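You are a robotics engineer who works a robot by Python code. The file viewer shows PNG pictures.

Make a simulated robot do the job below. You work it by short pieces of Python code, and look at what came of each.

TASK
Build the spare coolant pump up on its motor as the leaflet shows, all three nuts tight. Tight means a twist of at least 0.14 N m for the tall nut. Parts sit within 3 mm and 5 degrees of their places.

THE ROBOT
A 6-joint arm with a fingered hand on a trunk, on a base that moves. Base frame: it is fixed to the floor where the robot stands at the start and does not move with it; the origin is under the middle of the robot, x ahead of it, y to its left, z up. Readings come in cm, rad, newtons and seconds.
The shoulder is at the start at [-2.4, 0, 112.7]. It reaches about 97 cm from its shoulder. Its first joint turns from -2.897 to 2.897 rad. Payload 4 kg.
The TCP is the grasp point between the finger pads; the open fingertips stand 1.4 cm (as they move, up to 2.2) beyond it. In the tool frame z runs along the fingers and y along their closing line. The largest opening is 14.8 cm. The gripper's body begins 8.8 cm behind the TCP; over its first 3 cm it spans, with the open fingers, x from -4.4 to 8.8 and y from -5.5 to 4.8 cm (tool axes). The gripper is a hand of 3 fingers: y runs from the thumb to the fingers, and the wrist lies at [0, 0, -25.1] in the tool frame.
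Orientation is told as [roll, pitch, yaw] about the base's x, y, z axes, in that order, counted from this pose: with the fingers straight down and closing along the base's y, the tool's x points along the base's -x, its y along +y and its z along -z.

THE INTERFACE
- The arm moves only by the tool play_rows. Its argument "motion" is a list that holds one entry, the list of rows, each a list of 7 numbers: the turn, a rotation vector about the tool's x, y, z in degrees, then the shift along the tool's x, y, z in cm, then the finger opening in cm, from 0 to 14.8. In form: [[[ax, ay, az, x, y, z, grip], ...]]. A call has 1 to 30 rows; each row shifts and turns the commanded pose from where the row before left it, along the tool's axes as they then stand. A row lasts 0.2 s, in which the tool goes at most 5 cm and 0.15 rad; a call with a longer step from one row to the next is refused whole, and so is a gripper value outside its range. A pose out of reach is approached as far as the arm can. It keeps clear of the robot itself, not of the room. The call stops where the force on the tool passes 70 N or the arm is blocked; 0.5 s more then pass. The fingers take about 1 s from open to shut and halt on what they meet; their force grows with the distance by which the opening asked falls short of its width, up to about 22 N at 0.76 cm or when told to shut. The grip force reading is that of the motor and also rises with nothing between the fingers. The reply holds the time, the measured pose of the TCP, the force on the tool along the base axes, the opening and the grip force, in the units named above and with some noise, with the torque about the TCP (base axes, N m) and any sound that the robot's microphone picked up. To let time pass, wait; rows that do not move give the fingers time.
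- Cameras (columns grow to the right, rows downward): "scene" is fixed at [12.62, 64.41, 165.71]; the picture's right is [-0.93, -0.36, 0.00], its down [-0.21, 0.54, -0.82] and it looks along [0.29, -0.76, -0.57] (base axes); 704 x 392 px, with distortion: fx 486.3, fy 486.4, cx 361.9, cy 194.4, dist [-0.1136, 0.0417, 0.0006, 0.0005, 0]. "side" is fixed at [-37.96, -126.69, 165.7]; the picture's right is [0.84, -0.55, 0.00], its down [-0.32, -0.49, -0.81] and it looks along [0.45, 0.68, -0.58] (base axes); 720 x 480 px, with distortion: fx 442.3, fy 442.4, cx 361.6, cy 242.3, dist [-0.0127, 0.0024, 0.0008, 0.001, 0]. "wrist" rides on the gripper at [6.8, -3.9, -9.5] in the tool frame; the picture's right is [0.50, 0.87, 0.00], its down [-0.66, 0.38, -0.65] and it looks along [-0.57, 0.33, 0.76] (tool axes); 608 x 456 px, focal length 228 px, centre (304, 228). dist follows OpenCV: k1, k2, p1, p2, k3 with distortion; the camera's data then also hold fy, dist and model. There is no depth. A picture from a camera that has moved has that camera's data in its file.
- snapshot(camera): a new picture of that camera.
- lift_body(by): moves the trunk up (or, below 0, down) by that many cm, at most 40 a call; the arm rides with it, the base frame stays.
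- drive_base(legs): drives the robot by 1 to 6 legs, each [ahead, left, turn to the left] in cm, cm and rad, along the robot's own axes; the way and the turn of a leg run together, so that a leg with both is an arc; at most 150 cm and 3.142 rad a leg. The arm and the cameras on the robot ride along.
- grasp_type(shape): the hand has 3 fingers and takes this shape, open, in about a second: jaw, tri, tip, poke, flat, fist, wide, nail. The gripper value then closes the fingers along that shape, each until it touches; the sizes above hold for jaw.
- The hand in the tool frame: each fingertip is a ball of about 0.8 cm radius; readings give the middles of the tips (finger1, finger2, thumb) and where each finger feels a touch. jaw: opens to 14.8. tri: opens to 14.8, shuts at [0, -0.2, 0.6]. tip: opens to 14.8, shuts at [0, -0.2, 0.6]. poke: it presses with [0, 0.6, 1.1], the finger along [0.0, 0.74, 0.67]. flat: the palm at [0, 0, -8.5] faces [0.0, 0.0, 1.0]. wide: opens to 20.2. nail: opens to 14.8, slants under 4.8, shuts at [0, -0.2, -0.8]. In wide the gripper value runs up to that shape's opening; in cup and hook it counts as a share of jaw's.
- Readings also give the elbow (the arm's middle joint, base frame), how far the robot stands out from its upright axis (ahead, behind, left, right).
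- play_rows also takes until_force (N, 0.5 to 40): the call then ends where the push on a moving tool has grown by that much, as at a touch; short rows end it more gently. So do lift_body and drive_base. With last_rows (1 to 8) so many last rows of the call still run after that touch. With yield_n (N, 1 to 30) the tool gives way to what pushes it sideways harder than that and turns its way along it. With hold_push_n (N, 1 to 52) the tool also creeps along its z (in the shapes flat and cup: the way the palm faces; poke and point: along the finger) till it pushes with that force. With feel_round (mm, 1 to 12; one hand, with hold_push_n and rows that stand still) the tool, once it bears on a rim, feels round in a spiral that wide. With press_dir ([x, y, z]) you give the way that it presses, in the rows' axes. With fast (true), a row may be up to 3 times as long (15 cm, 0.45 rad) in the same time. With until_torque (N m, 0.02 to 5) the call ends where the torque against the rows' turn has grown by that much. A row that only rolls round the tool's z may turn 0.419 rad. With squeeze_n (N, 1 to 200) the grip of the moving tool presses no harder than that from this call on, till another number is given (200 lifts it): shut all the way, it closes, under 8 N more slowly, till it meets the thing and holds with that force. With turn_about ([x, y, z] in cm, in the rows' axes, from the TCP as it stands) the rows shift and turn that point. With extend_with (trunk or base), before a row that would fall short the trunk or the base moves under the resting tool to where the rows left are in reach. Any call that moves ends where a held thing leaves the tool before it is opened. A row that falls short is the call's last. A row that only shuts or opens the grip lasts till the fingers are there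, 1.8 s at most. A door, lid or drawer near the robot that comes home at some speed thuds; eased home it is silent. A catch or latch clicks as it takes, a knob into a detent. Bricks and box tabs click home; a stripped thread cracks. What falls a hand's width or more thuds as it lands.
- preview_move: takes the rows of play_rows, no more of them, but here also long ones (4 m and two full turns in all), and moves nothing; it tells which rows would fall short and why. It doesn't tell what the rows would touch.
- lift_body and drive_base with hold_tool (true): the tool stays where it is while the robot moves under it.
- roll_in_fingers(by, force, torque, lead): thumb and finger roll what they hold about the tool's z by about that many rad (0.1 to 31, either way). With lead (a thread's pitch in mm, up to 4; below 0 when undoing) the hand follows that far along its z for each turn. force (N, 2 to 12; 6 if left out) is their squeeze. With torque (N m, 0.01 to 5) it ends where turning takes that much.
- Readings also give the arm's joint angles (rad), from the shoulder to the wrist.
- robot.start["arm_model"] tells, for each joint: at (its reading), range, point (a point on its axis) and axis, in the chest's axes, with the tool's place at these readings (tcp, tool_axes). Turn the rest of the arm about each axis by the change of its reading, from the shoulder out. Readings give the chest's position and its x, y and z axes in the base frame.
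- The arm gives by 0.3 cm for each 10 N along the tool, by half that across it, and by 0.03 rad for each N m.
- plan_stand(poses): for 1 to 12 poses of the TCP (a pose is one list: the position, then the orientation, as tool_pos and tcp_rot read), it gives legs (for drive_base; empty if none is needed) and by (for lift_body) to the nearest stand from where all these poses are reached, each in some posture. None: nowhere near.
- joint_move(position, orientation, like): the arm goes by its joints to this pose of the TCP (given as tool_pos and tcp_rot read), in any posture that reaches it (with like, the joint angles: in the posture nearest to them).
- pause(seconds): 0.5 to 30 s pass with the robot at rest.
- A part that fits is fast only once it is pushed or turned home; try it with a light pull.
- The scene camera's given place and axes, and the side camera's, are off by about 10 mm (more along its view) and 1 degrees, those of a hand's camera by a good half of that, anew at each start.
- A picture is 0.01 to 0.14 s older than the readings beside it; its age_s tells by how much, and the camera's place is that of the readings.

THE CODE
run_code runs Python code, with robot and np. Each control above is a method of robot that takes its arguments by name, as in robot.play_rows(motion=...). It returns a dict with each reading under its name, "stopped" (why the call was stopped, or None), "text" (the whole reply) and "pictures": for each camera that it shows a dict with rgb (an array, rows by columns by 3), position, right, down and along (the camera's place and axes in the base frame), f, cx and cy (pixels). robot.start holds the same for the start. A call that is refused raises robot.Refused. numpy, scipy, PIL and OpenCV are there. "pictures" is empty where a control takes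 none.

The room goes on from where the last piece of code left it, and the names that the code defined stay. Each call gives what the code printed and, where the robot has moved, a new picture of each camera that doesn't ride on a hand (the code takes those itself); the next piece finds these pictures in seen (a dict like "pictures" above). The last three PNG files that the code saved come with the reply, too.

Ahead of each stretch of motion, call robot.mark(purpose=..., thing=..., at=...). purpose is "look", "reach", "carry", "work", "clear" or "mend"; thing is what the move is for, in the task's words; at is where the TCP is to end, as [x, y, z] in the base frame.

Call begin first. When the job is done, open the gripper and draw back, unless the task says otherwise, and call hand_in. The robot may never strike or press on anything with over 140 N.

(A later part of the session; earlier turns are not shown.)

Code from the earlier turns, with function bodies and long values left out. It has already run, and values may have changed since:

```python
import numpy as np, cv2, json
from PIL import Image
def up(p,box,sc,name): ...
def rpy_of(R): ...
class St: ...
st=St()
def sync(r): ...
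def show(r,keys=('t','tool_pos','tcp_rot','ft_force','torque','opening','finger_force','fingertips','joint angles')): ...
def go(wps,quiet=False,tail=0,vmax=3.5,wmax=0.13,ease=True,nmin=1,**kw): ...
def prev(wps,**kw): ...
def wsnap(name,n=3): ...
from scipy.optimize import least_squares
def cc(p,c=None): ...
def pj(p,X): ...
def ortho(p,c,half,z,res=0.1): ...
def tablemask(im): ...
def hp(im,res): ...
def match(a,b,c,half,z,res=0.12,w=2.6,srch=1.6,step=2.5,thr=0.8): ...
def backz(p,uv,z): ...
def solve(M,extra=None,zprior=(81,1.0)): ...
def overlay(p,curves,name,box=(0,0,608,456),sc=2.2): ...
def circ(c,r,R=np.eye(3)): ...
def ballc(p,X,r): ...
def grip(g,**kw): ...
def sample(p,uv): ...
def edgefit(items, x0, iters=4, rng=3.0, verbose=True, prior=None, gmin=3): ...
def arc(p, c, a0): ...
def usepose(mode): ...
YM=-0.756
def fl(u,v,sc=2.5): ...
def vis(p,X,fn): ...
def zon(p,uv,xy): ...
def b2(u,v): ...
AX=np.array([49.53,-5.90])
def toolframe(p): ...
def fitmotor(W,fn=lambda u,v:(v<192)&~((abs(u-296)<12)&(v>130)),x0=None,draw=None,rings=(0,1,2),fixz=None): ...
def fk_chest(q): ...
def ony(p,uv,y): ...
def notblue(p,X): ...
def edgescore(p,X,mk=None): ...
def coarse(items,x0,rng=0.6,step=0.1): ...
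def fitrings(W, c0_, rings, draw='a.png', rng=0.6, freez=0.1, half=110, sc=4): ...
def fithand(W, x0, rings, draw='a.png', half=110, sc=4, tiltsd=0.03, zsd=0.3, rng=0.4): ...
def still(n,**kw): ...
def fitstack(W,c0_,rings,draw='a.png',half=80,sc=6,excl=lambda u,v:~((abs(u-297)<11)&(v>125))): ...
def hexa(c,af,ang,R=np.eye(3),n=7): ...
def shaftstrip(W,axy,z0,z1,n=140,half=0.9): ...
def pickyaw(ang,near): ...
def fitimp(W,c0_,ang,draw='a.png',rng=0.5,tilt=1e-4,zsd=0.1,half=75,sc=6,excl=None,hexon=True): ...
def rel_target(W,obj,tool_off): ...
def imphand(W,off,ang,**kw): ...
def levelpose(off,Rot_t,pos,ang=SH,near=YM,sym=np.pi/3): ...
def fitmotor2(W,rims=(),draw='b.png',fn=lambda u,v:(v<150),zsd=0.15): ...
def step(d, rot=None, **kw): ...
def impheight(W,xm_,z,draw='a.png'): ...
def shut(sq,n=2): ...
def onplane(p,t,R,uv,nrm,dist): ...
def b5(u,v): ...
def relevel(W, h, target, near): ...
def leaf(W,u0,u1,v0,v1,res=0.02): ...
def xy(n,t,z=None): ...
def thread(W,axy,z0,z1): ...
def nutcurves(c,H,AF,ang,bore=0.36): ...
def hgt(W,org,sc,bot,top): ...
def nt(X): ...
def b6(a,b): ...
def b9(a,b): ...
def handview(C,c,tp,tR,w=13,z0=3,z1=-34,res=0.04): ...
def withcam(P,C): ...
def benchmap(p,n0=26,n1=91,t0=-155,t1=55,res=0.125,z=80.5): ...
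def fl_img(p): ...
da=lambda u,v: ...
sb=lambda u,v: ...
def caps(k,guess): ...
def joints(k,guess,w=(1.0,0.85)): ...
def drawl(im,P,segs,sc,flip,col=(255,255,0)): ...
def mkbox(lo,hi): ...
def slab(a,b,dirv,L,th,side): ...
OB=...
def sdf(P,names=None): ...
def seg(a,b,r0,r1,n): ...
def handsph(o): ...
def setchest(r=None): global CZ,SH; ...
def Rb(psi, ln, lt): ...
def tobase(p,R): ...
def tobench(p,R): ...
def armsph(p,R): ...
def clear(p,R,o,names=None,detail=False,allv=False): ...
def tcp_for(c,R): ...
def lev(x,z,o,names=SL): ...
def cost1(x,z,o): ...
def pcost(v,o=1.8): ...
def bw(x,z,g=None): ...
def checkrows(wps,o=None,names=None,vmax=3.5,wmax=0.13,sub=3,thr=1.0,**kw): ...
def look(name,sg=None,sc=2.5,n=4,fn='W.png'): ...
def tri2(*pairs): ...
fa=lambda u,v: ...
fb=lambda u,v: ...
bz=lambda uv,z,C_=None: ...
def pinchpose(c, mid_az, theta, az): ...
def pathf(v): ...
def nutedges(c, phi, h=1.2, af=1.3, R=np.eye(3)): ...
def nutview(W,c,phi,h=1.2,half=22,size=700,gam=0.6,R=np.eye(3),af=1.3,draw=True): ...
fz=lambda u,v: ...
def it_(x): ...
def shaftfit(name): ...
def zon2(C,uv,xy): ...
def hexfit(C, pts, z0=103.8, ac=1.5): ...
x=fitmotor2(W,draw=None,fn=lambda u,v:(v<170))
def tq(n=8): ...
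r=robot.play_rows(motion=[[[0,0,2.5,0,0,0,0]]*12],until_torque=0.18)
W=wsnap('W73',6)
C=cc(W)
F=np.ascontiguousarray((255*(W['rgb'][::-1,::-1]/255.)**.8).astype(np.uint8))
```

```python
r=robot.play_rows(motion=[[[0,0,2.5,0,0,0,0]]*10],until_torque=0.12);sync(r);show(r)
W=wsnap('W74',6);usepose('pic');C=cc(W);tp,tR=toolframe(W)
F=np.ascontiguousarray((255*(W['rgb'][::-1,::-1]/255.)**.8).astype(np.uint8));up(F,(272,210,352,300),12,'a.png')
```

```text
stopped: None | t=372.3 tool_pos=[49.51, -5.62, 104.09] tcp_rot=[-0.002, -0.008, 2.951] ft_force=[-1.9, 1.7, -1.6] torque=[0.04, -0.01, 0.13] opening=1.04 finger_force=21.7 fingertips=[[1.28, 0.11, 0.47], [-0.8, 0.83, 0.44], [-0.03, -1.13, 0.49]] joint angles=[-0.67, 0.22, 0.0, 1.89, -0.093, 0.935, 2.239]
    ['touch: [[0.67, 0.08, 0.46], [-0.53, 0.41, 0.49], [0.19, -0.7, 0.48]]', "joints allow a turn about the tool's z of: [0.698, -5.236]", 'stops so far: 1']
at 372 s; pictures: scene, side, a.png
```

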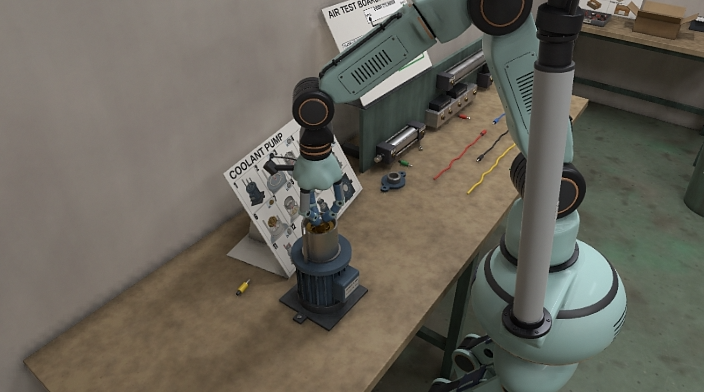

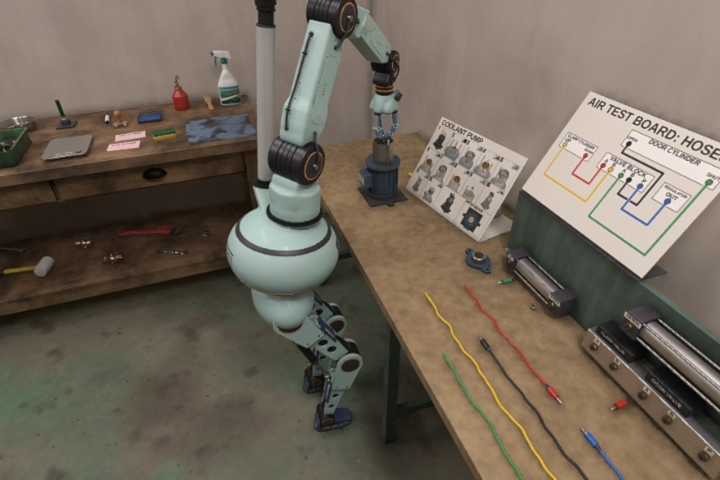

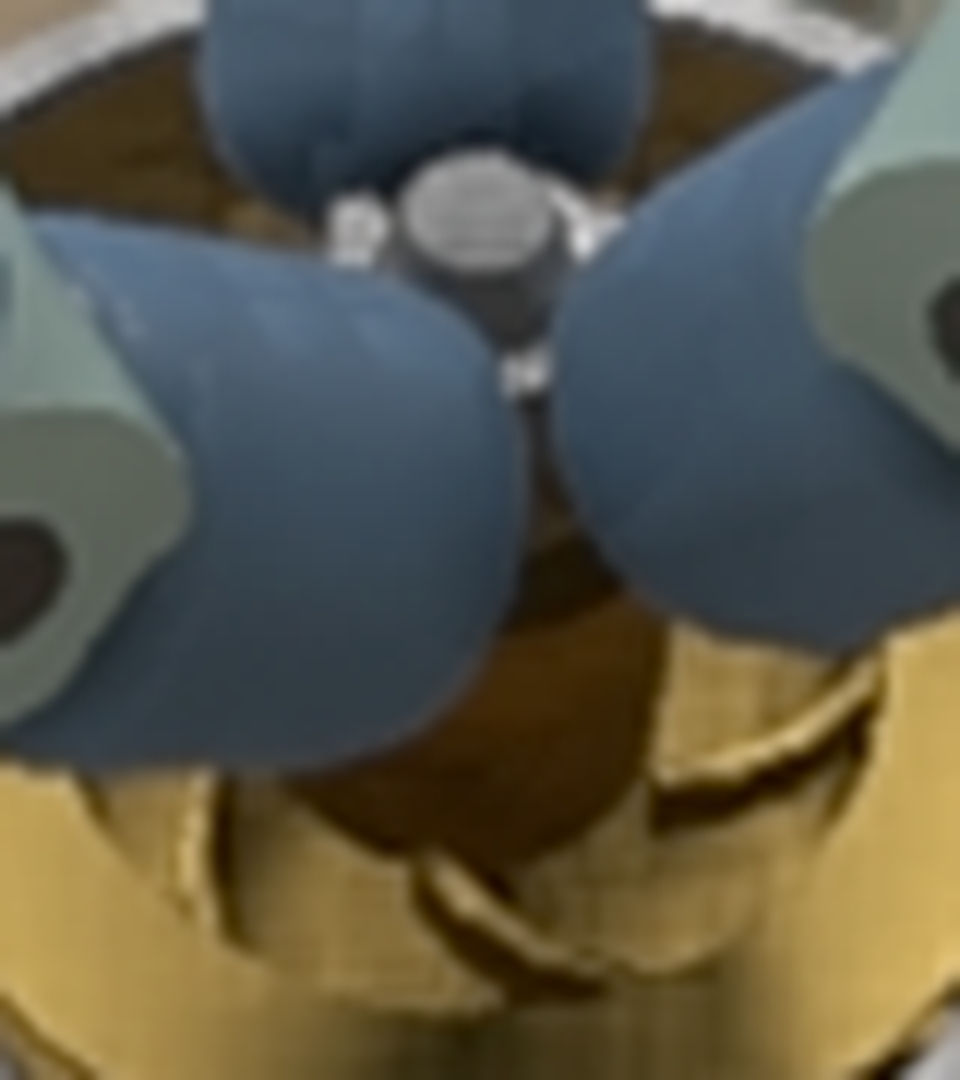

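```python
for i in range(3):
    r=robot.play_rows(motion=[[[0,0,2.5,0,0,0,0]]*3],until_torque=0.08);sync(r);show(r,('t','tool_pos','tcp_rot','ft_force','torque','fingertips'))
    if r['stopped'] or r['torque'][2]>0.19: break
W=wsnap('W75',6);usepose('pic');C=cc(W);tp,tR=toolframe(W)
F=np.ascontiguousarray((255*(W['rgb'][::-1,::-1]/255.)**.8).astype(np.uint8));up(F,(272,210,352,300),12,'a.png')
```

```text
stopped: None | t=373.4 tool_pos=[49.61, -5.69, 104.64] tcp_rot=[-0.001, 0.002, 2.823] ft_force=[2.0, -1.4, 9.1] torque=[-0.03, 0.07, 0.12] fingertips=[[1.02, 0.11, 0.44], [-0.98, 0.27, 0.44], [0.04, -0.6, 0.15]]
    ['touch: [[0.63, 0.31, 1.28], [-0.62, 0.33, 1.22], [0.06, -0.54, 1.01]]', "joints allow a turn about the tool's z of: [0.524, -5.236]", 'stops so far: 1']
stopped: None | t=374.3 tool_pos=[49.65, -5.77, 104.77] tcp_rot=[0.0, -0.001, 2.688] ft_force=[1.9, 1.7, 6.2] torque=[-0.02, -0.03, 0.0] fingertips=[[1.07, -0.15, 0.42], [-0.76, 0.38, 0.37], [0.02, -0.51, 0.23]]
    ['touch: [[0.75, 0.08, 1.21], [-0.54, 0.54, 1.02], [-0.06, -0.61, 1.01]]', "joints allow a turn about the tool's z of: [0.524, -5.411]", 'stops so far: 1']
stopped: None | t=375.2 tool_pos=[49.59, -5.6, 104.66] tcp_rot=[-0.003, -0.002, 2.556] ft_force=[0.0, 3.1, 6.3] torque=[0.05, 0.01, -0.03] fingertips=[[1.1, -0.43, 0.28], [-0.78, 0.5, 0.42], [0.02, -0.51, 0.23]]
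    ['touch: [[0.74, -0.17, 1.08], [-0.39, 0.62, 1.03], [0.08, -0.5, 1.03]]', "joints allow a turn about the tool's z of: [0.349, -5.585]", 'stops so far: 1']
at 375 s; pictures: scene, side, a.png
```

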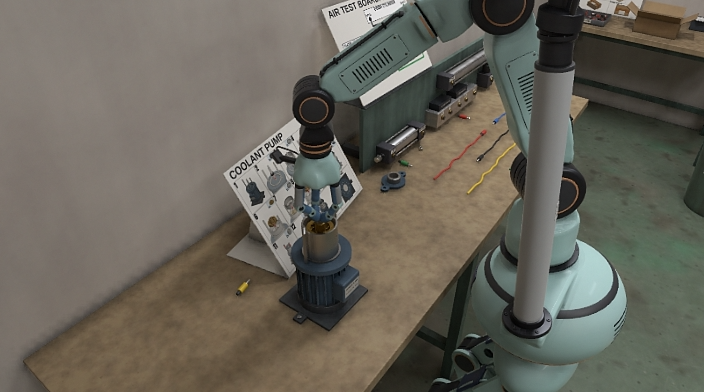

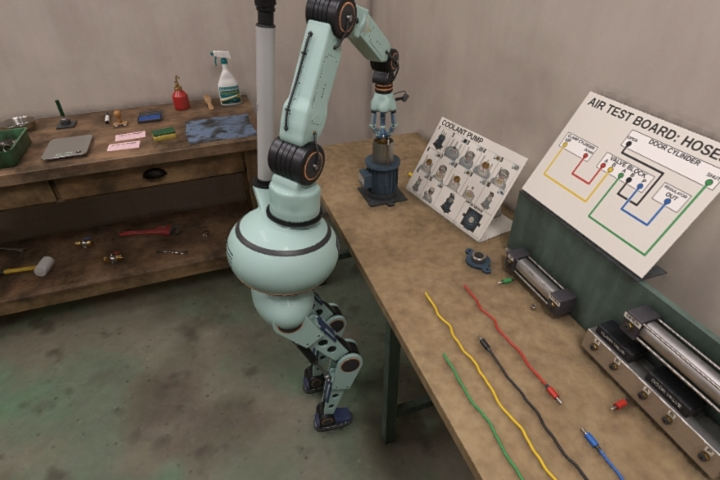

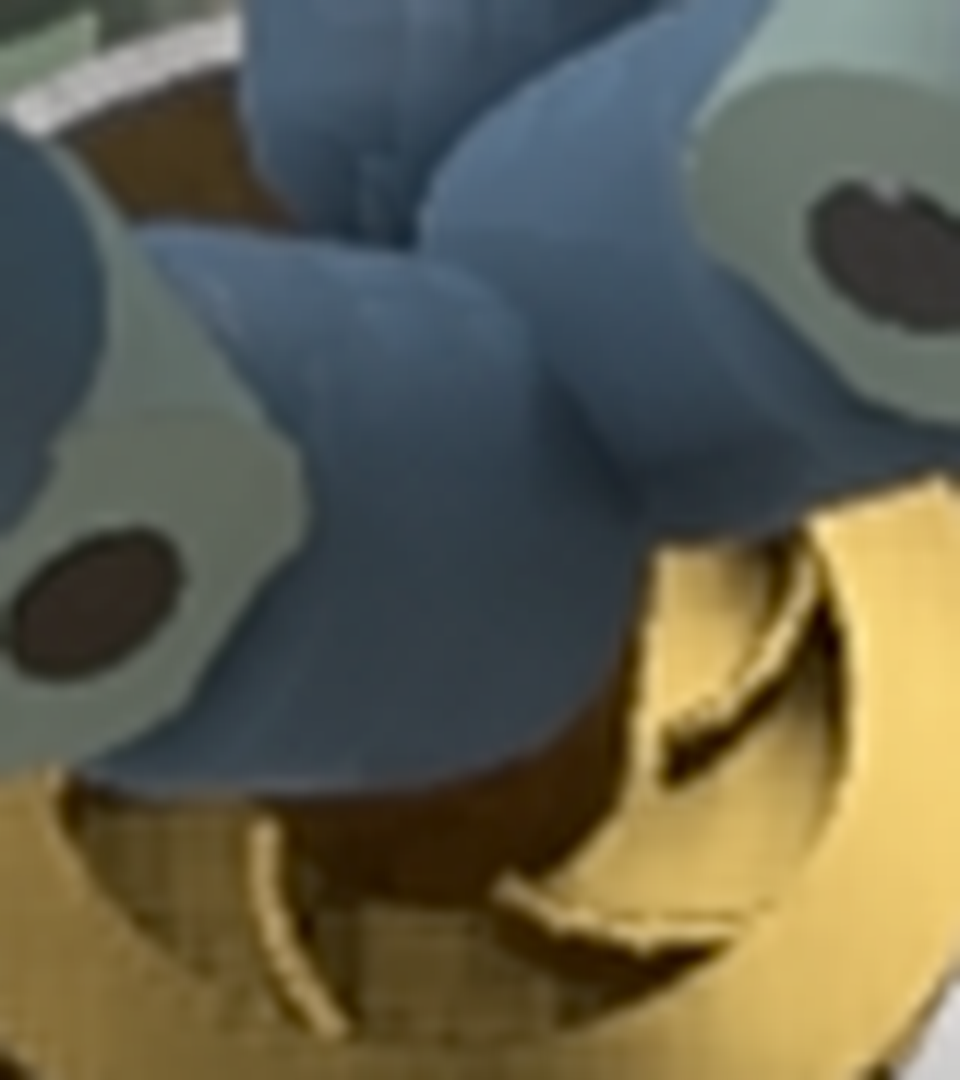

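```python
robot.mark(purpose='mend',thing='tall nut',at=[49.53,-5.78,104.0])
st.grip=0
r=go([(st.p+[0,-0.05,0.15],None,2.6),(np.array([49.53,-5.78,104.5]),np.radians(-150),2.6),(np.array([49.53,-5.78,104.0]),np.radians(-105),2.4)],wmax=0.148,tail=1)
def nutpic(name,fn='a.png'):
    W=wsnap(name,6);usepose('pic');C=cc(W);tp,tR=toolframe(W);x=fitmotor2(W,draw=None,fn=lambda u,v:(v<170));print('axis',x.round(2),'tool',tp.round(2))
    F=np.ascontiguousarray((255*(W['rgb'][::-1,::-1]/255.)**.8).astype(np.uint8));up(F,(272,210,352,300),12,fn);return W,C,tp,tR,x
W,C,tp,tR,x=nutpic('W76')
```

```text
stopped: None | t=378.6 tool_pos=[49.45, -5.85, 103.78] tcp_rot=[-0.006, -0.01, -1.829] ft_force=[-0.1, 0.1, 0.0] torque=[0.01, -0.01, 0.0] opening=2.44 finger_force=0.1 fingertips=[[1.63, 0.97, 0.61], [-1.67, 1.05, 0.65], [-0.01, -2.01, 0.62]] joint angles=[-0.672, 0.227, 0.0, 1.897, -0.105, 0.927, 0.749]
    ["joints allow a turn about the tool's z of: [2.269, -3.665]", 'stops so far: 1']
fit [49.582, -5.969, 94.517] n 38 med 0.196
axis [49.58 -5.97 94.52] tool [ 49.49  -6.1  103.66]
at 379 s; pictures: scene, side, a.png
```

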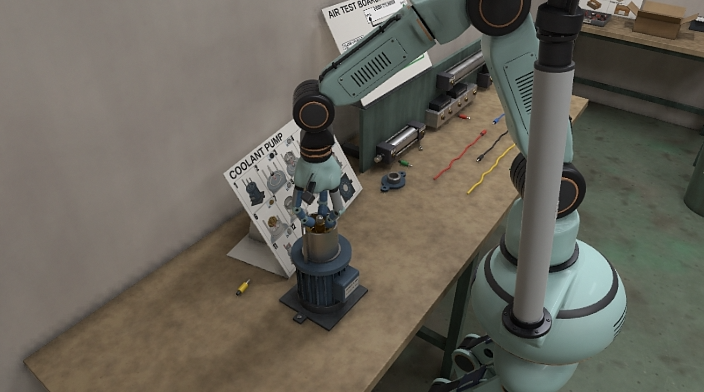

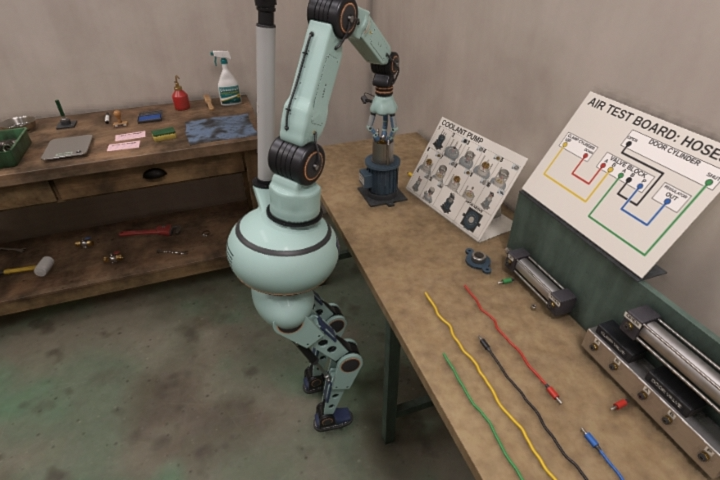

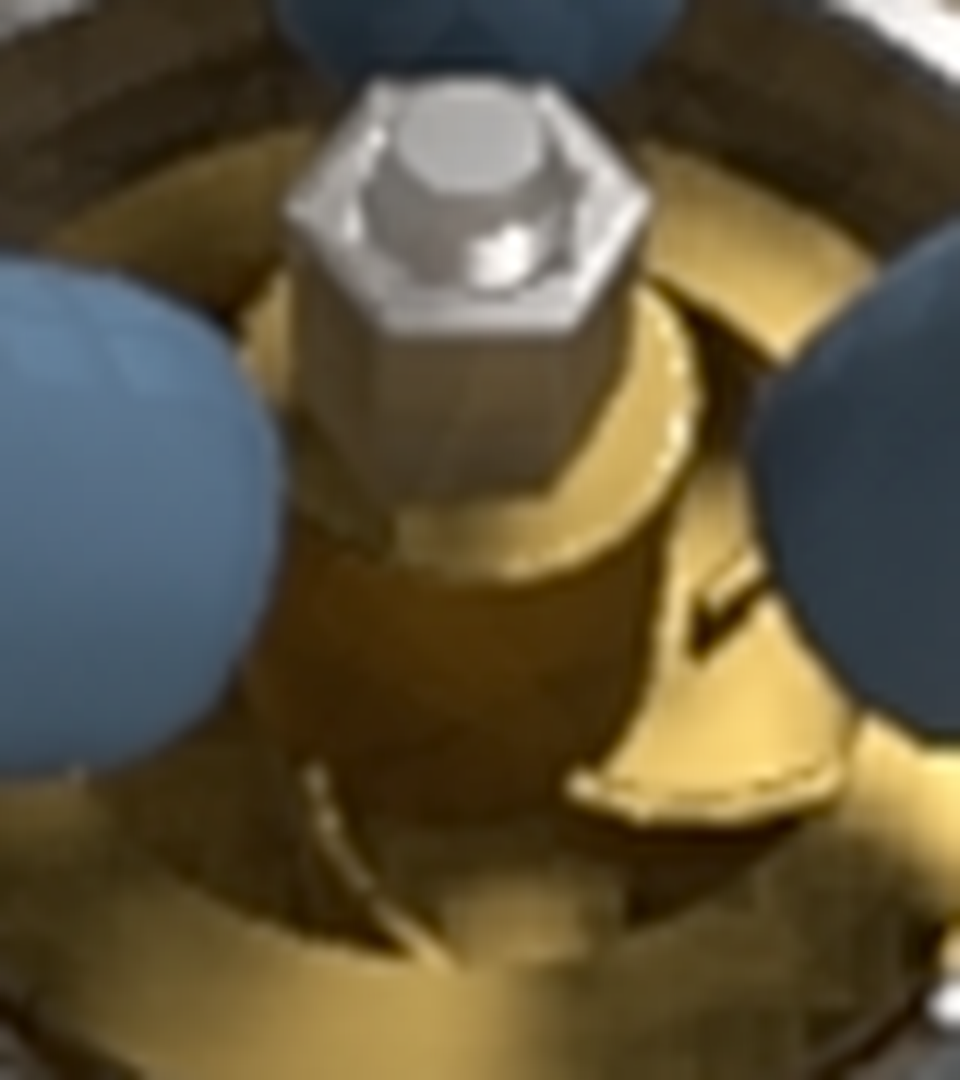

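```python
pts=np.array([fz(*q) for q in ((285,210),(378,80),(552,86),(656,205),(573,335),(385,337))])
def res(y):
    a=np.radians(y[3]-60*np.arange(6));X=np.c_[y[0]+.75*np.cos(a),y[1]+.75*np.sin(a),np.full(6,y[2])]
    return np.r_[(pj(C,X)[0]-pts).ravel(),(y[:2]-x[:2])*15]
o=min((least_squares(res,[*x[:2],103.6,a0]) for a0 in range(0,360,60)),key=lambda o:o.cost);print(o.x.round(2),o.x[3]%60,o.cost)
hp=np.array([fz(*q) for q in ((238,335),(300,520),(400,567),(500,586),(600,560),(680,470),(702,390),(690,325))])
for z in (102.4,102.5,102.6):
    P=backz(C,hp,z);q=least_squares(lambda y:np.linalg.norm(P[:,:2]-y[:2],axis=1)-y[2],[*AX,1.]);print(z,q.x.round(2))
for z in (102.4,102.5,102.6): print(z,np.linalg.norm(backz(C,fz(475,497),z)[0][:2]-o.x[:2]).round(2))
print('tip',zon2(C,fz(470,138),o.x[:2]),'tool',tp,st.p)
```

```text
[ 49.59  -5.95 103.64  16.35] 16.35052102684088 0.8563220341612006
102.4 [49.58 -6.01  1.05]
102.5 [49.56 -5.93  1.04]
102.6 [49.55 -5.85  1.03]
102.4 0.57
102.5 0.64
102.6 0.71
tip (np.float64(104.05), array([-0.4, -0. ])) tool [ 49.49  -6.1  103.66] [ 49.53  -5.78 104.  ]
at 379 s; pictures: none, as the robot has not moved
```

```python
robot.mark(purpose='work',thing='tall nut',at=[49.55,-5.75,104.0])
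r=go([(st.p+[0.09,0.14,0.24],None,1.9)],nmin=2)
r=shut(200,3)
KS=('t','tool_pos','tcp_rot','ft_force','torque','fingertips')
def crank(goal=0.2,deg=10,nmax=8,dz=0.0):
    for i in range(nmax):
        t0=st.last['torque'][2]
        r=robot.play_rows(motion=[[[0,0,2.5,0,0,dz,0]]*int(deg/2.5)],until_torque=max(0.05,goal+0.01-t0));sync(r);st.grip=0
        print(r['t'],'z',r['tool_pos'],'yaw',round(np.degrees(r['tcp_rot'][2])),'F',r['ft_force'],'T',r['torque'][2],'tips',r['fingertips'],'touch',r.get('touch'),r['stopped'])
        if r['torque'][2]>=goal-0.015 or r['joint angles'][6]>2.75: break
        tc=[t for t in (r.get('touch') or []) if t]
        if min(np.hypot(t[0],t[1]) for t in r['fingertips'])<0.95: print('rode off');break
    return r
r=crank(nmax=4)
W,C,tp,tR,x=nutpic('W77')
```

```text
stopped: None | t=379.5 tool_pos=[49.57, -5.91, 103.86] tcp_rot=[-0.006, -0.01, -1.831] ft_force=[1.0, -1.2, -1.6] torque=[-0.04, 0.0, 0.02] opening=2.05 finger_force=0.1 fingertips=[[1.13, 0.63, 0.29], [-1.05, 0.54, 0.35], [-0.03, -1.26, 0.38]] joint angles=[-0.674, 0.229, 0.0, 1.89, -0.105, 0.934, 0.752]
    ['touch: [[0.58, 0.27, 0.29], [-0.61, 0.29, 0.3], [0.0, -0.58, 0.34]]', "joints allow a turn about the tool's z of: [2.269, -3.665]", 'stops so far: 1']
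stopped: None | t=380.8 tool_pos=[49.55, -5.91, 103.82] tcp_rot=[-0.006, -0.01, -1.831] ft_force=[0.5, -1.0, 0.2] torque=[0.01, -0.02, 0.01] opening=1.71 finger_force=21.9 fingertips=[[0.95, 0.49, 0.26], [-0.95, 0.47, 0.32], [0.03, -1.06, 0.33]] joint angles=[-0.674, 0.229, 0.0, 1.89, -0.105, 0.932, 0.752]
    ['mean force: [0.76, -0.74, -0.11]', 'touch: [[0.5, 0.24, 0.32], [-0.53, 0.25, 0.27], [0.01, -0.62, 0.33]]', "joints allow a turn about the tool's z of: [2.269, -3.665]", 'stops so far: 1']
382.0 z [49.55, -5.95, 103.84] yaw -115 F [-2.3, -0.6, -0.6] T 0.07 tips [[0.99, 0.36, 0.29], [-0.79, 0.63, 0.24], [0.03, -1.06, 0.33]] touch [[0.78, 0.24, 0.46], [-0.45, 0.46, 0.27], [0.14, -0.69, 0.36]] None
383.1 z [49.53, -5.93, 103.86] yaw -124 F [-2.2, -3.6, 0.6] T 0.18 tips [[1.02, 0.22, 0.3], [-0.71, 0.65, 0.28], [0.03, -1.06, 0.33]] touch [[0.65, 0.4, 0.61], [-0.45, 0.32, 0.3], [0.04, -0.67, 0.31]] None
384.1 z [49.52, -5.89, 103.85] yaw -135 F [-2.0, -3.2, 0.4] T 0.21 tips [[1.0, 0.41, 0.3], [-0.8, 0.73, 0.31], [0.03, -1.06, 0.33]] touch [[0.64, 0.32, 0.58], [-0.55, 0.34, 0.32], [0.08, -0.76, 0.26]] None
fit [49.692, -5.8, 94.697] n 43 med 0.211
axis [49.69 -5.8  94.7 ] tool [ 49.63  -5.84 103.92]
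at 384 s; pictures: scene, side, a.png
```

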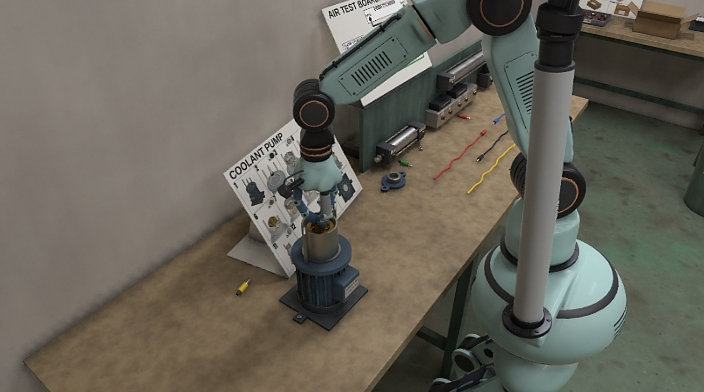

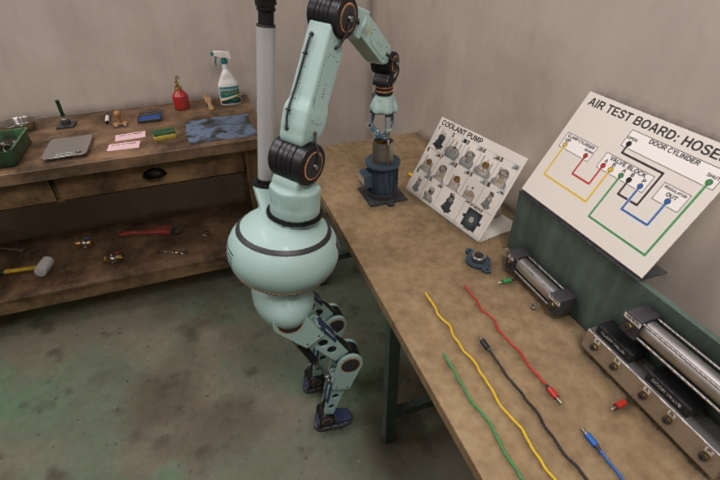

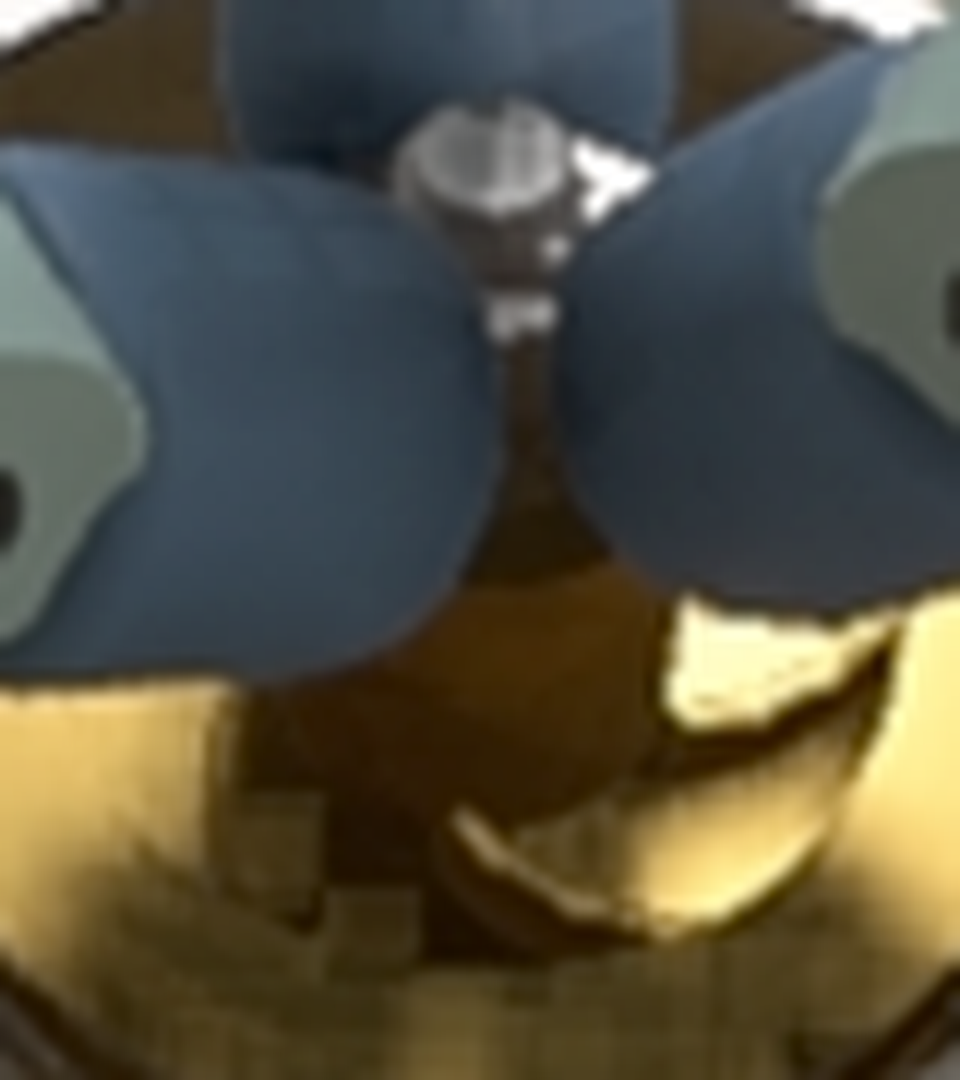

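```python
r=robot.play_rows(motion=[[[0,0,2.5,0,0,0,0]]*3+[[0,0,0,0,0,0,0]]*2],until_torque=0.06);sync(r);show(r)
W,C,tp,tR,x=nutpic('W78')
```

```text
stopped: None | t=385.3 tool_pos=[49.55, -5.89, 103.84] tcp_rot=[-0.002, -0.002, -2.48] ft_force=[-2.6, -0.9, 0.0] torque=[0.0, 0.03, 0.23] opening=1.61 finger_force=21.8 fingertips=[[0.89, 0.42, 0.26], [-0.74, 0.61, 0.36], [0.03, -1.06, 0.33]] joint angles=[-0.67, 0.225, 0.0, 1.895, -0.101, 0.923, 1.396]
    ['mean force: [-1.39, -2.28, 0.38]', 'touch: [[0.64, 0.47, 0.42], [-0.58, 0.27, 0.35], [0.09, -0.67, 0.25]]', "joints allow a turn about the tool's z of: [1.571, -4.363]", 'stops so far: 1']
fit [49.522, -5.797, 94.491] n 39 med 0.112
axis [49.52 -5.8  94.49] tool [ 49.49  -5.86 103.71]
at 385 s; pictures: scene, side, a.png
```

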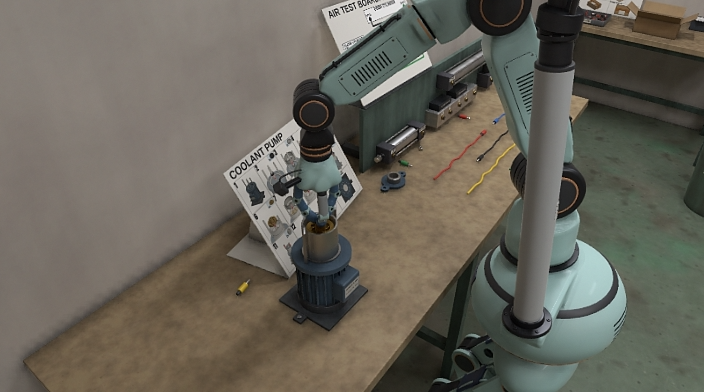

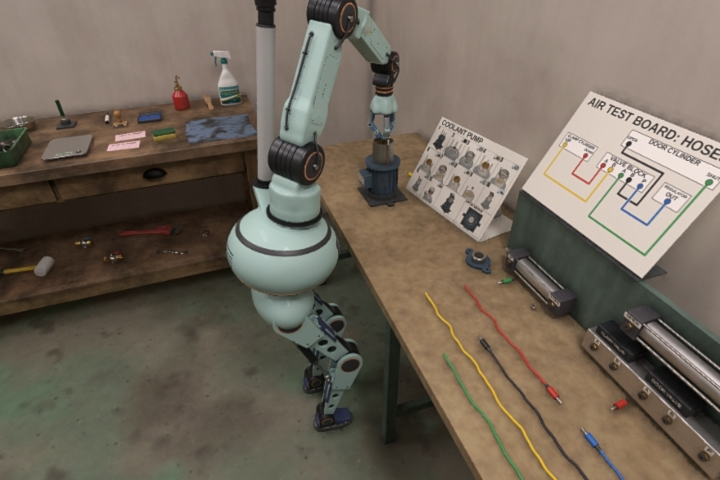

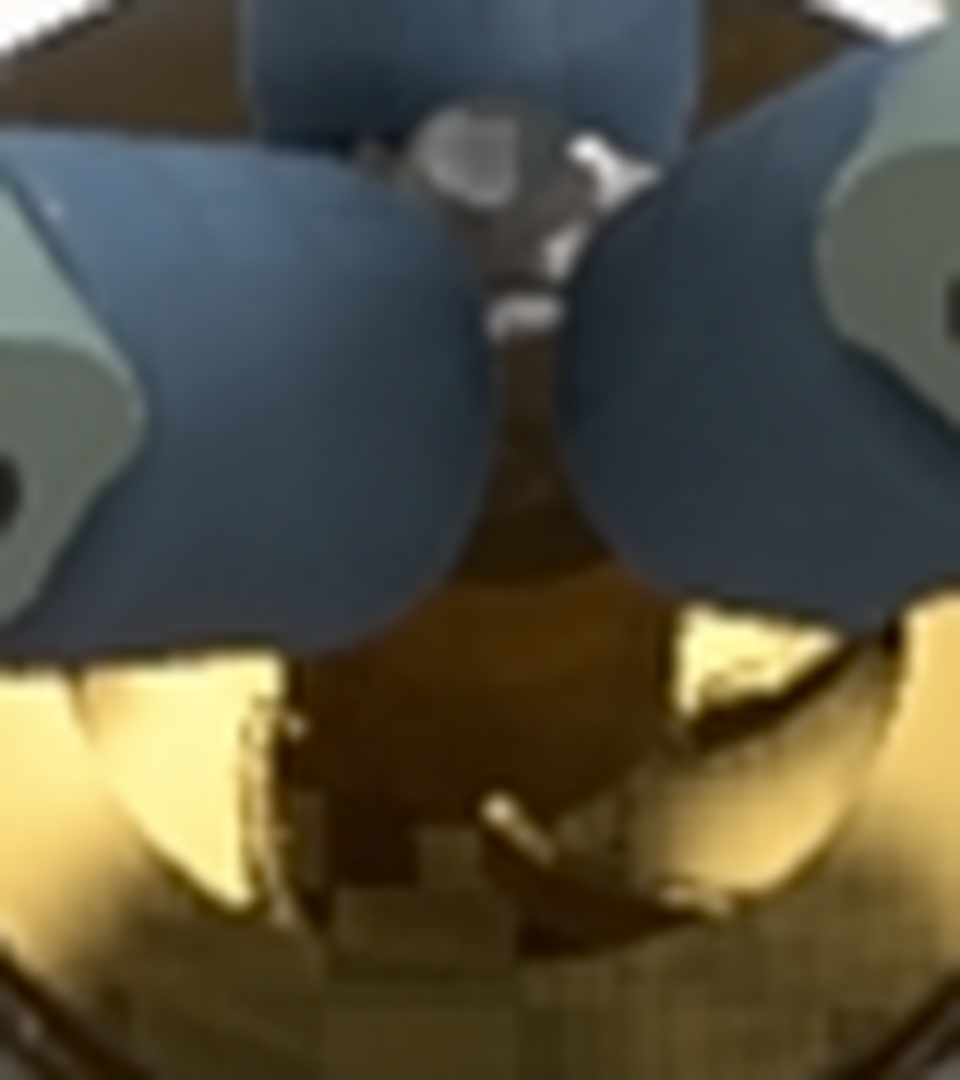

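```python
robot.mark(purpose='clear',thing='tall nut',at=[49.5,-5.9,107.5])
r=grip(2.8)
CV=xy(61.56,-43.6)
for psi in (120,180,240):
    print(psi,clear([61.56,-43.6,82.9],Rb(psi,0,0),5.4,[k for k in OB if k!='bench'],detail=3))
robot.mark(purpose='reach',thing='cover',at=[float(CV[0]),float(CV[1]),82.9])
wps=[(st.p+[0,0,3.2],None,3.2),(np.array([49.0,-14,109]),-2.15,4.2),(np.array([47.5,-42,102]),-1.15,5.6),(np.array([CV[0]-0.3,CV[1],92]),YM,5.6),(np.array([CV[0],CV[1],87.5]),YM,5.6)]
checkrows(wps,names=[k for k in OB if k!='bench'])
r=go(wps)
W=look('W79')
```

```text
stopped: None | t=386.6 tool_pos=[49.62, -5.77, 103.92] tcp_rot=[-0.002, -0.002, -2.487] ft_force=[0.0, 0.2, 0.4] torque=[-0.03, 0.02, -0.03] opening=2.73 finger_force=0.0 fingertips=[[1.89, 1.06, 0.48], [-1.72, 1.07, 0.46], [-0.04, -2.14, 0.5]] joint angles=[-0.67, 0.225, 0.0, 1.894, -0.099, 0.923, 1.401]
    ['mean force: [-0.87, -0.48, -0.01]', "joints allow a turn about the tool's z of: [1.571, -4.363]", 'stops so far: 1']
120 ([(1.56, 'capL', 'f150'), (1.67, 'portL', 'f150')], np.float64(53.8))
180 ([(1.17, 'rod', 'f150')], np.float64(53.8))
240 ([(1.39, 'capL', 'f270'), (1.55, 'portL', 'f270')], np.float64(53.8))
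20 rows; min 2.94 row 19 [ 61.6 -43.6  87.5] ([(2.94, 'rod', 'f150')], np.float64(53.6))
stopped: None | t=391.1 tool_pos=[49.43, -56.71, 87.63] tcp_rot=[-0.004, 0.003, -0.766] ft_force=[-0.4, 0.5, -0.3] torque=[-0.02, 0.02, 0.06] opening=5.63 finger_force=0.0 fingertips=[[3.17, 1.78, 0.61], [-3.12, 1.71, 0.59], [0.01, -3.62, 0.67]] joint angles=[0.431, 0.648, 0.0, 1.689, 0.077, 0.691, -1.536]
    ["joints allow a turn about the tool's z of: [4.538, -1.396]", 'stops so far: 1']
at 391 s; pictures: scene, side, W.png
```

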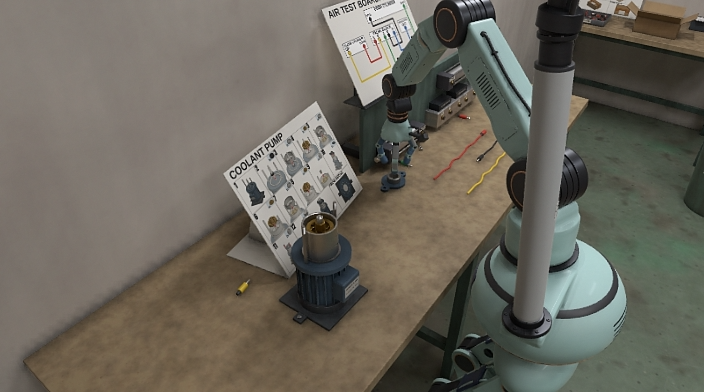

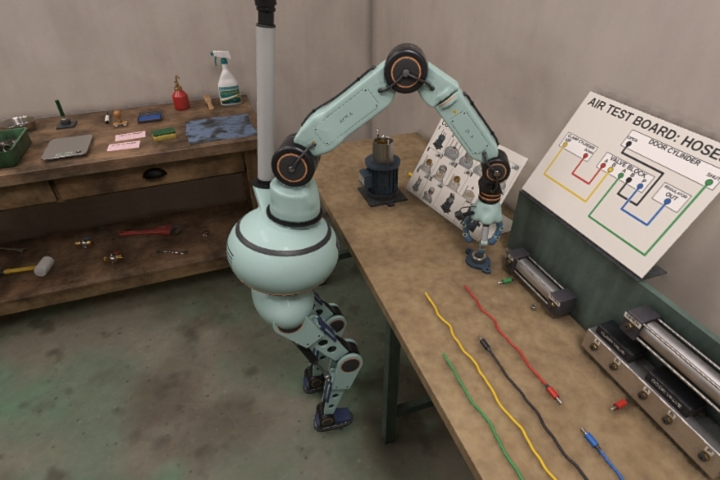

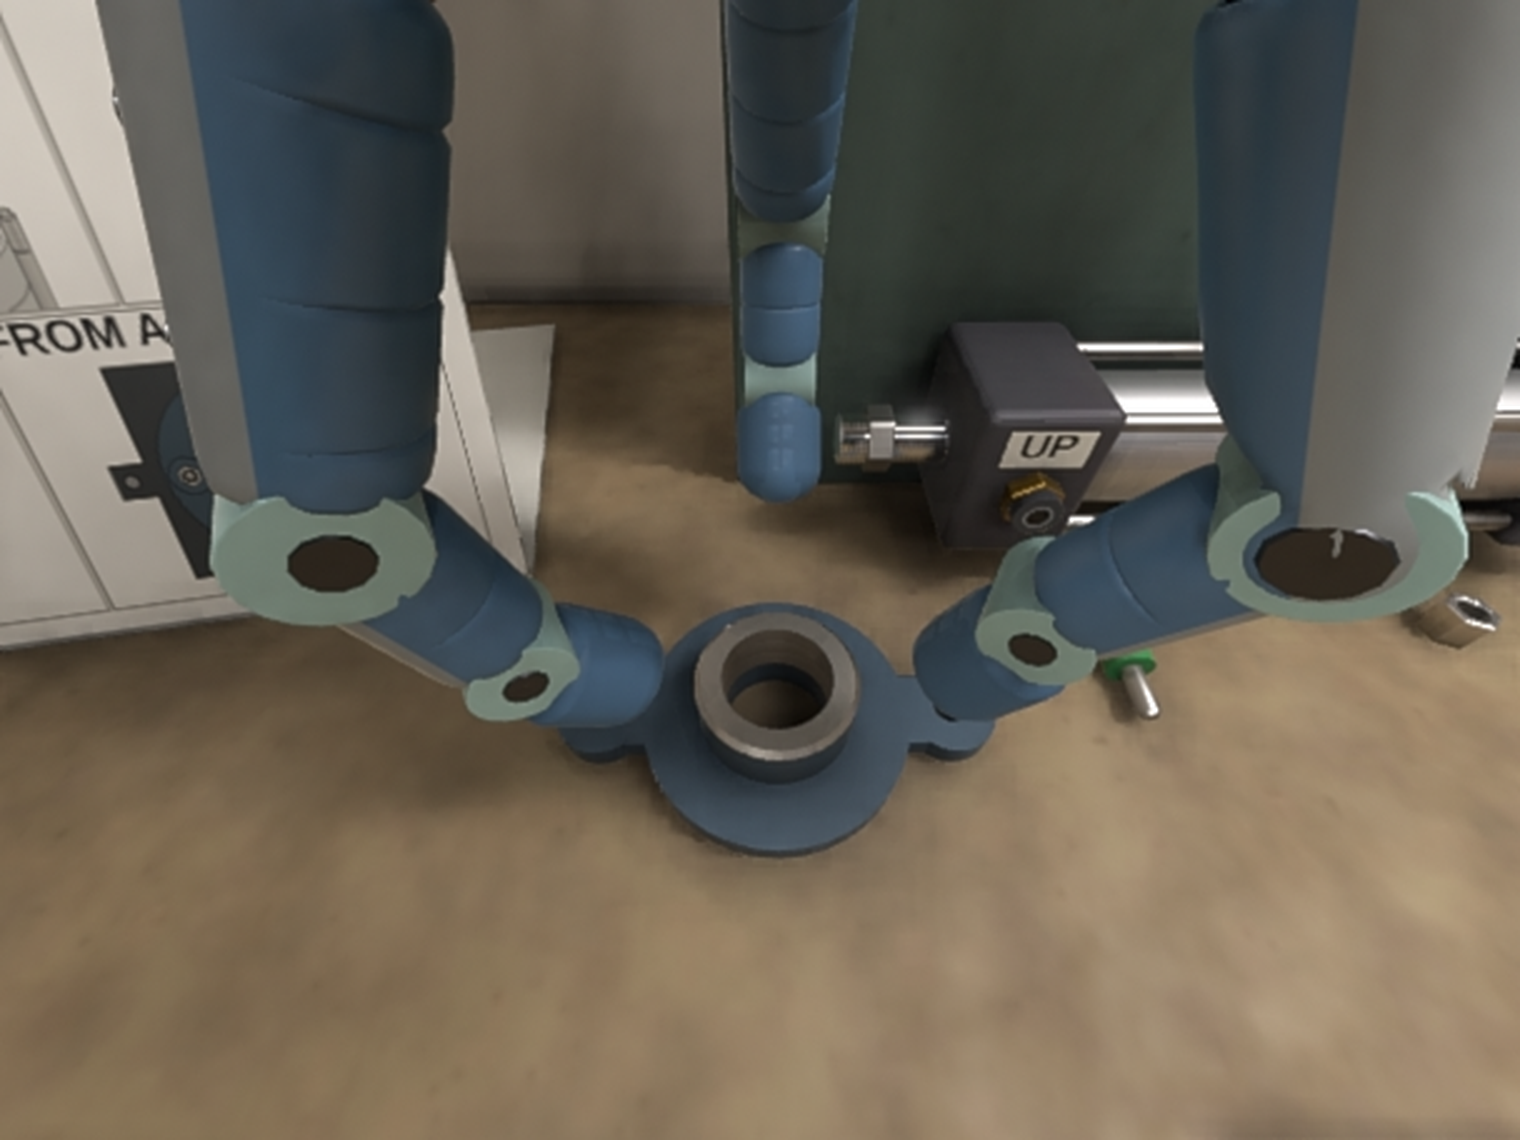

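```python
W=wsnap('W79',8);usepose('pic');C=cc(W);tp,tR=toolframe(W)
def it_(y):
    o=[]
    for r_,z,fn in ((y[2],y[5],lambda u,v:v>0),(y[3],y[5],lambda u,v:v>0),(y[4],y[6],lambda u,v:(v<150)|(v>205))):
        X=circ([y[0],y[1],z],r_);o.append((C,X,vis(C,X,fn)))
    return o
y0=[*backz(C,fl(778,682),82.9)[0][:2],2.0,1.37,3.75,82.9,81.1]
y=edgefit(it_,y0,iters=6,rng=2.5,prior=lambda y:np.array([(y[5]-82.9)/.3]));ycv=y;print(nt([*y[:2],0]),tp)
overlay(C,[(pj(C,X[m])[0],(255,0,0)) for p,X,m in it_(y)],'b.png',(195,100,400,230),7)
n1=backz(C,fl(1472,612),81.1)[0];print('nut1',nt(n1))
Image.fromarray(np.hstack([nutview(W,n1-[0,0,1.1],35-13.4,h=1.1,draw=d,half=28,gam=.9) for d in (False,True)])).save('a.png')
for k,uv,z in (('capL front-left top',fl(992,420),87.2),('capL front-right top',fl(1125,418),87.2),('capL back-left',fl(955,323),87.2),('capL bottom',fl(945,548),82),('port',fl(1037,515),84.7)): print(k,nt(backz(C,uv,z)[0]))
```

```text
fit [49.658, -56.681, 2.153, 1.403, 3.835, 82.9, 81.145] n 77 med 0.206
[ 61.44 -43.63   0.  ] [ 49.56 -56.71  87.6 ]
nut1 [ 64.79 -66.33  81.1 ]
capL front-left top [ 66.67 -49.35  87.2 ]
capL front-right top [ 66.74 -52.89  87.2 ]
capL back-left [ 71.99 -49.59  87.2 ]
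capL bottom [ 66.88 -49.44  82.  ]
port [ 65.66 -51.13  84.7 ]
at 391 s; pictures: b.png, a.png
```

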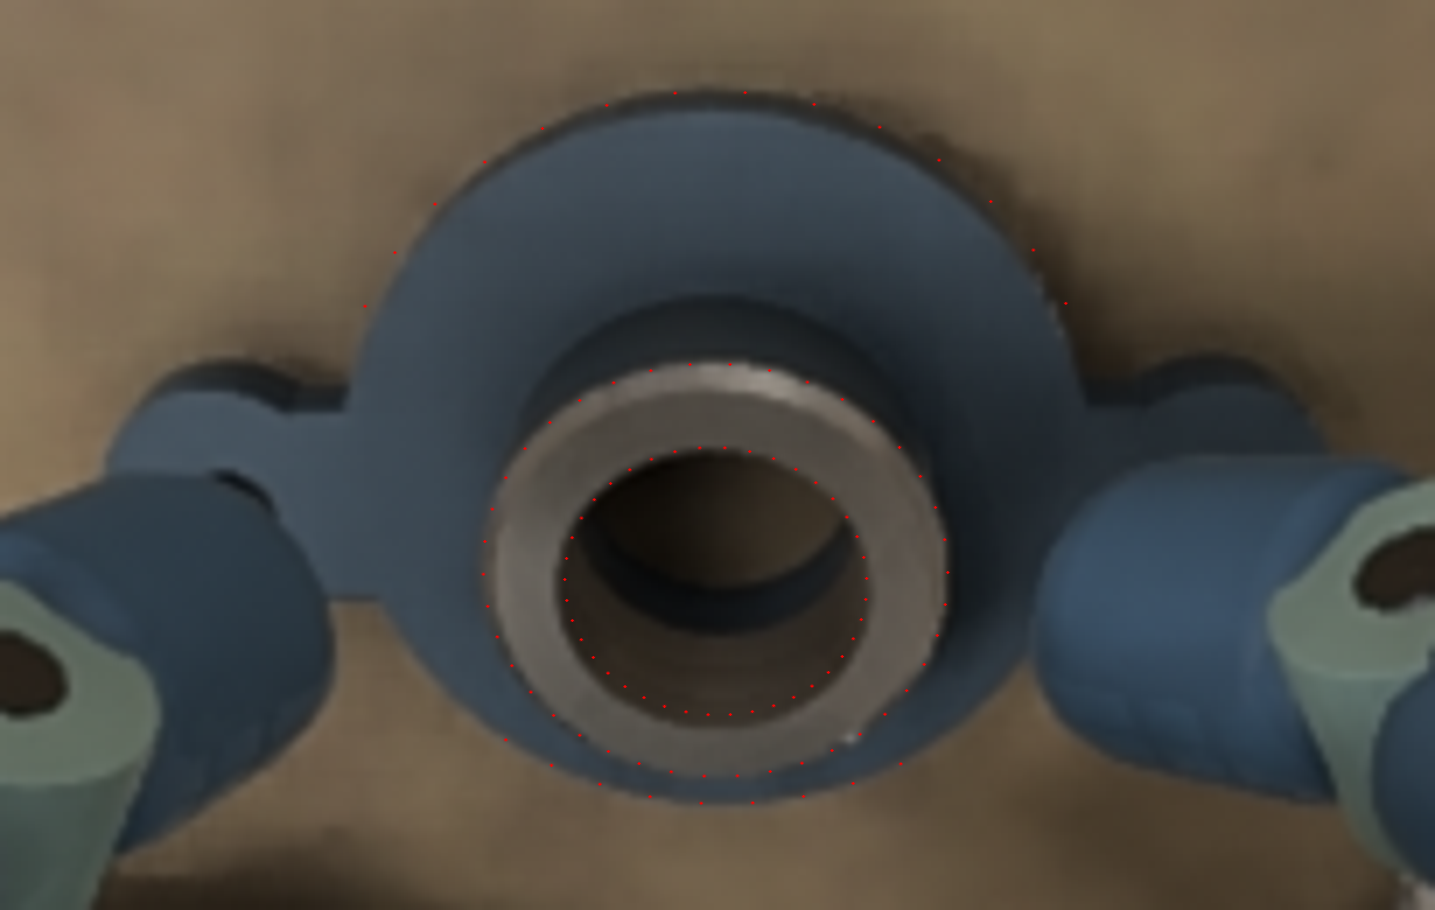

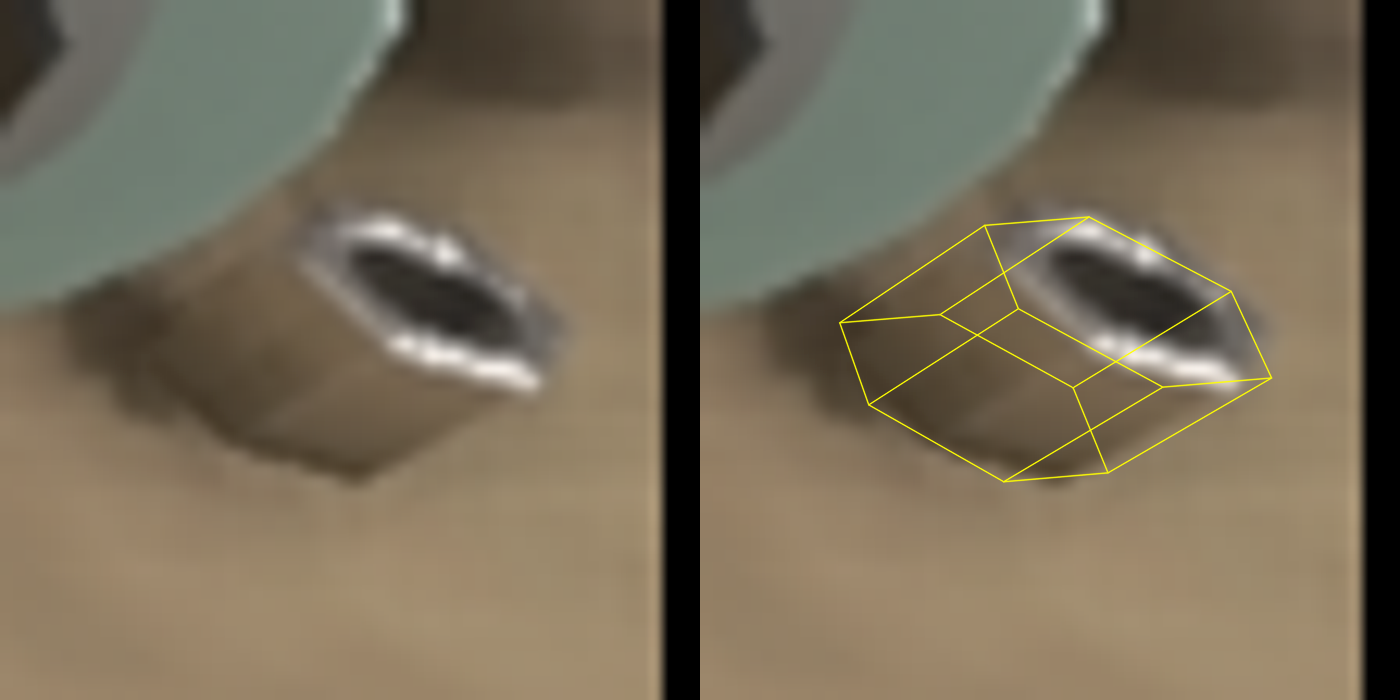

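```python
YC=YM-np.pi/3
tg=st.p+np.array([y[0]-tp[0],y[1]-tp[1],82.85-tp[2]])
wps=[(np.array([*tg[:2],84.8]),YC+0.12,5.7),(tg,YC,5.7)]
checkrows(wps,names=[k for k in OB if k!='bench'],vmax=1.2)
r=go(wps,vmax=1.2,until_force=6)
r=shut(15,3)
W=look('W80')
```

```text
11 rows; min 1.32 row 9 [ 61.6 -43.5  83.5] ([(1.32, 'capL', 'f150')], np.float64(53.9))
stopped: None | t=394.0 tool_pos=[49.53, -56.48, 82.91] tcp_rot=[-0.006, -0.002, -1.81] ft_force=[0.1, 0.1, -0.3] torque=[-0.02, -0.01, 0.01] opening=5.63 finger_force=0.1 fingertips=[[3.17, 1.78, 0.61], [-3.12, 1.71, 0.59], [0.01, -3.62, 0.67]] joint angles=[0.428, 0.738, 0.0, 1.682, 0.089, 0.607, -0.501]
    ["joints allow a turn about the tool's z of: [3.491, -2.443]", 'stops so far: 1']
stopped: None | t=395.8 tool_pos=[49.55, -56.49, 82.86] tcp_rot=[-0.003, -0.002, -1.809] ft_force=[0.6, -0.2, -0.5] torque=[0.01, -0.05, 0.04] opening=3.81 finger_force=14.8 fingertips=[[2.38, 1.35, 0.51], [-2.42, 1.36, 0.59], [-0.03, -2.39, 0.54]] joint angles=[0.428, 0.74, 0.0, 1.682, 0.089, 0.604, -0.503]
    ['mean force: [0.27, 0.04, -0.15]', 'touch: [[1.86, 1.11, 0.47], [-1.88, 1.11, 0.63], [0.0, -1.92, 0.5]]', "joints allow a turn about the tool's z of: [3.491, -2.443]", 'stops so far: 1']
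at 396 s; pictures: scene, side, W.png
```

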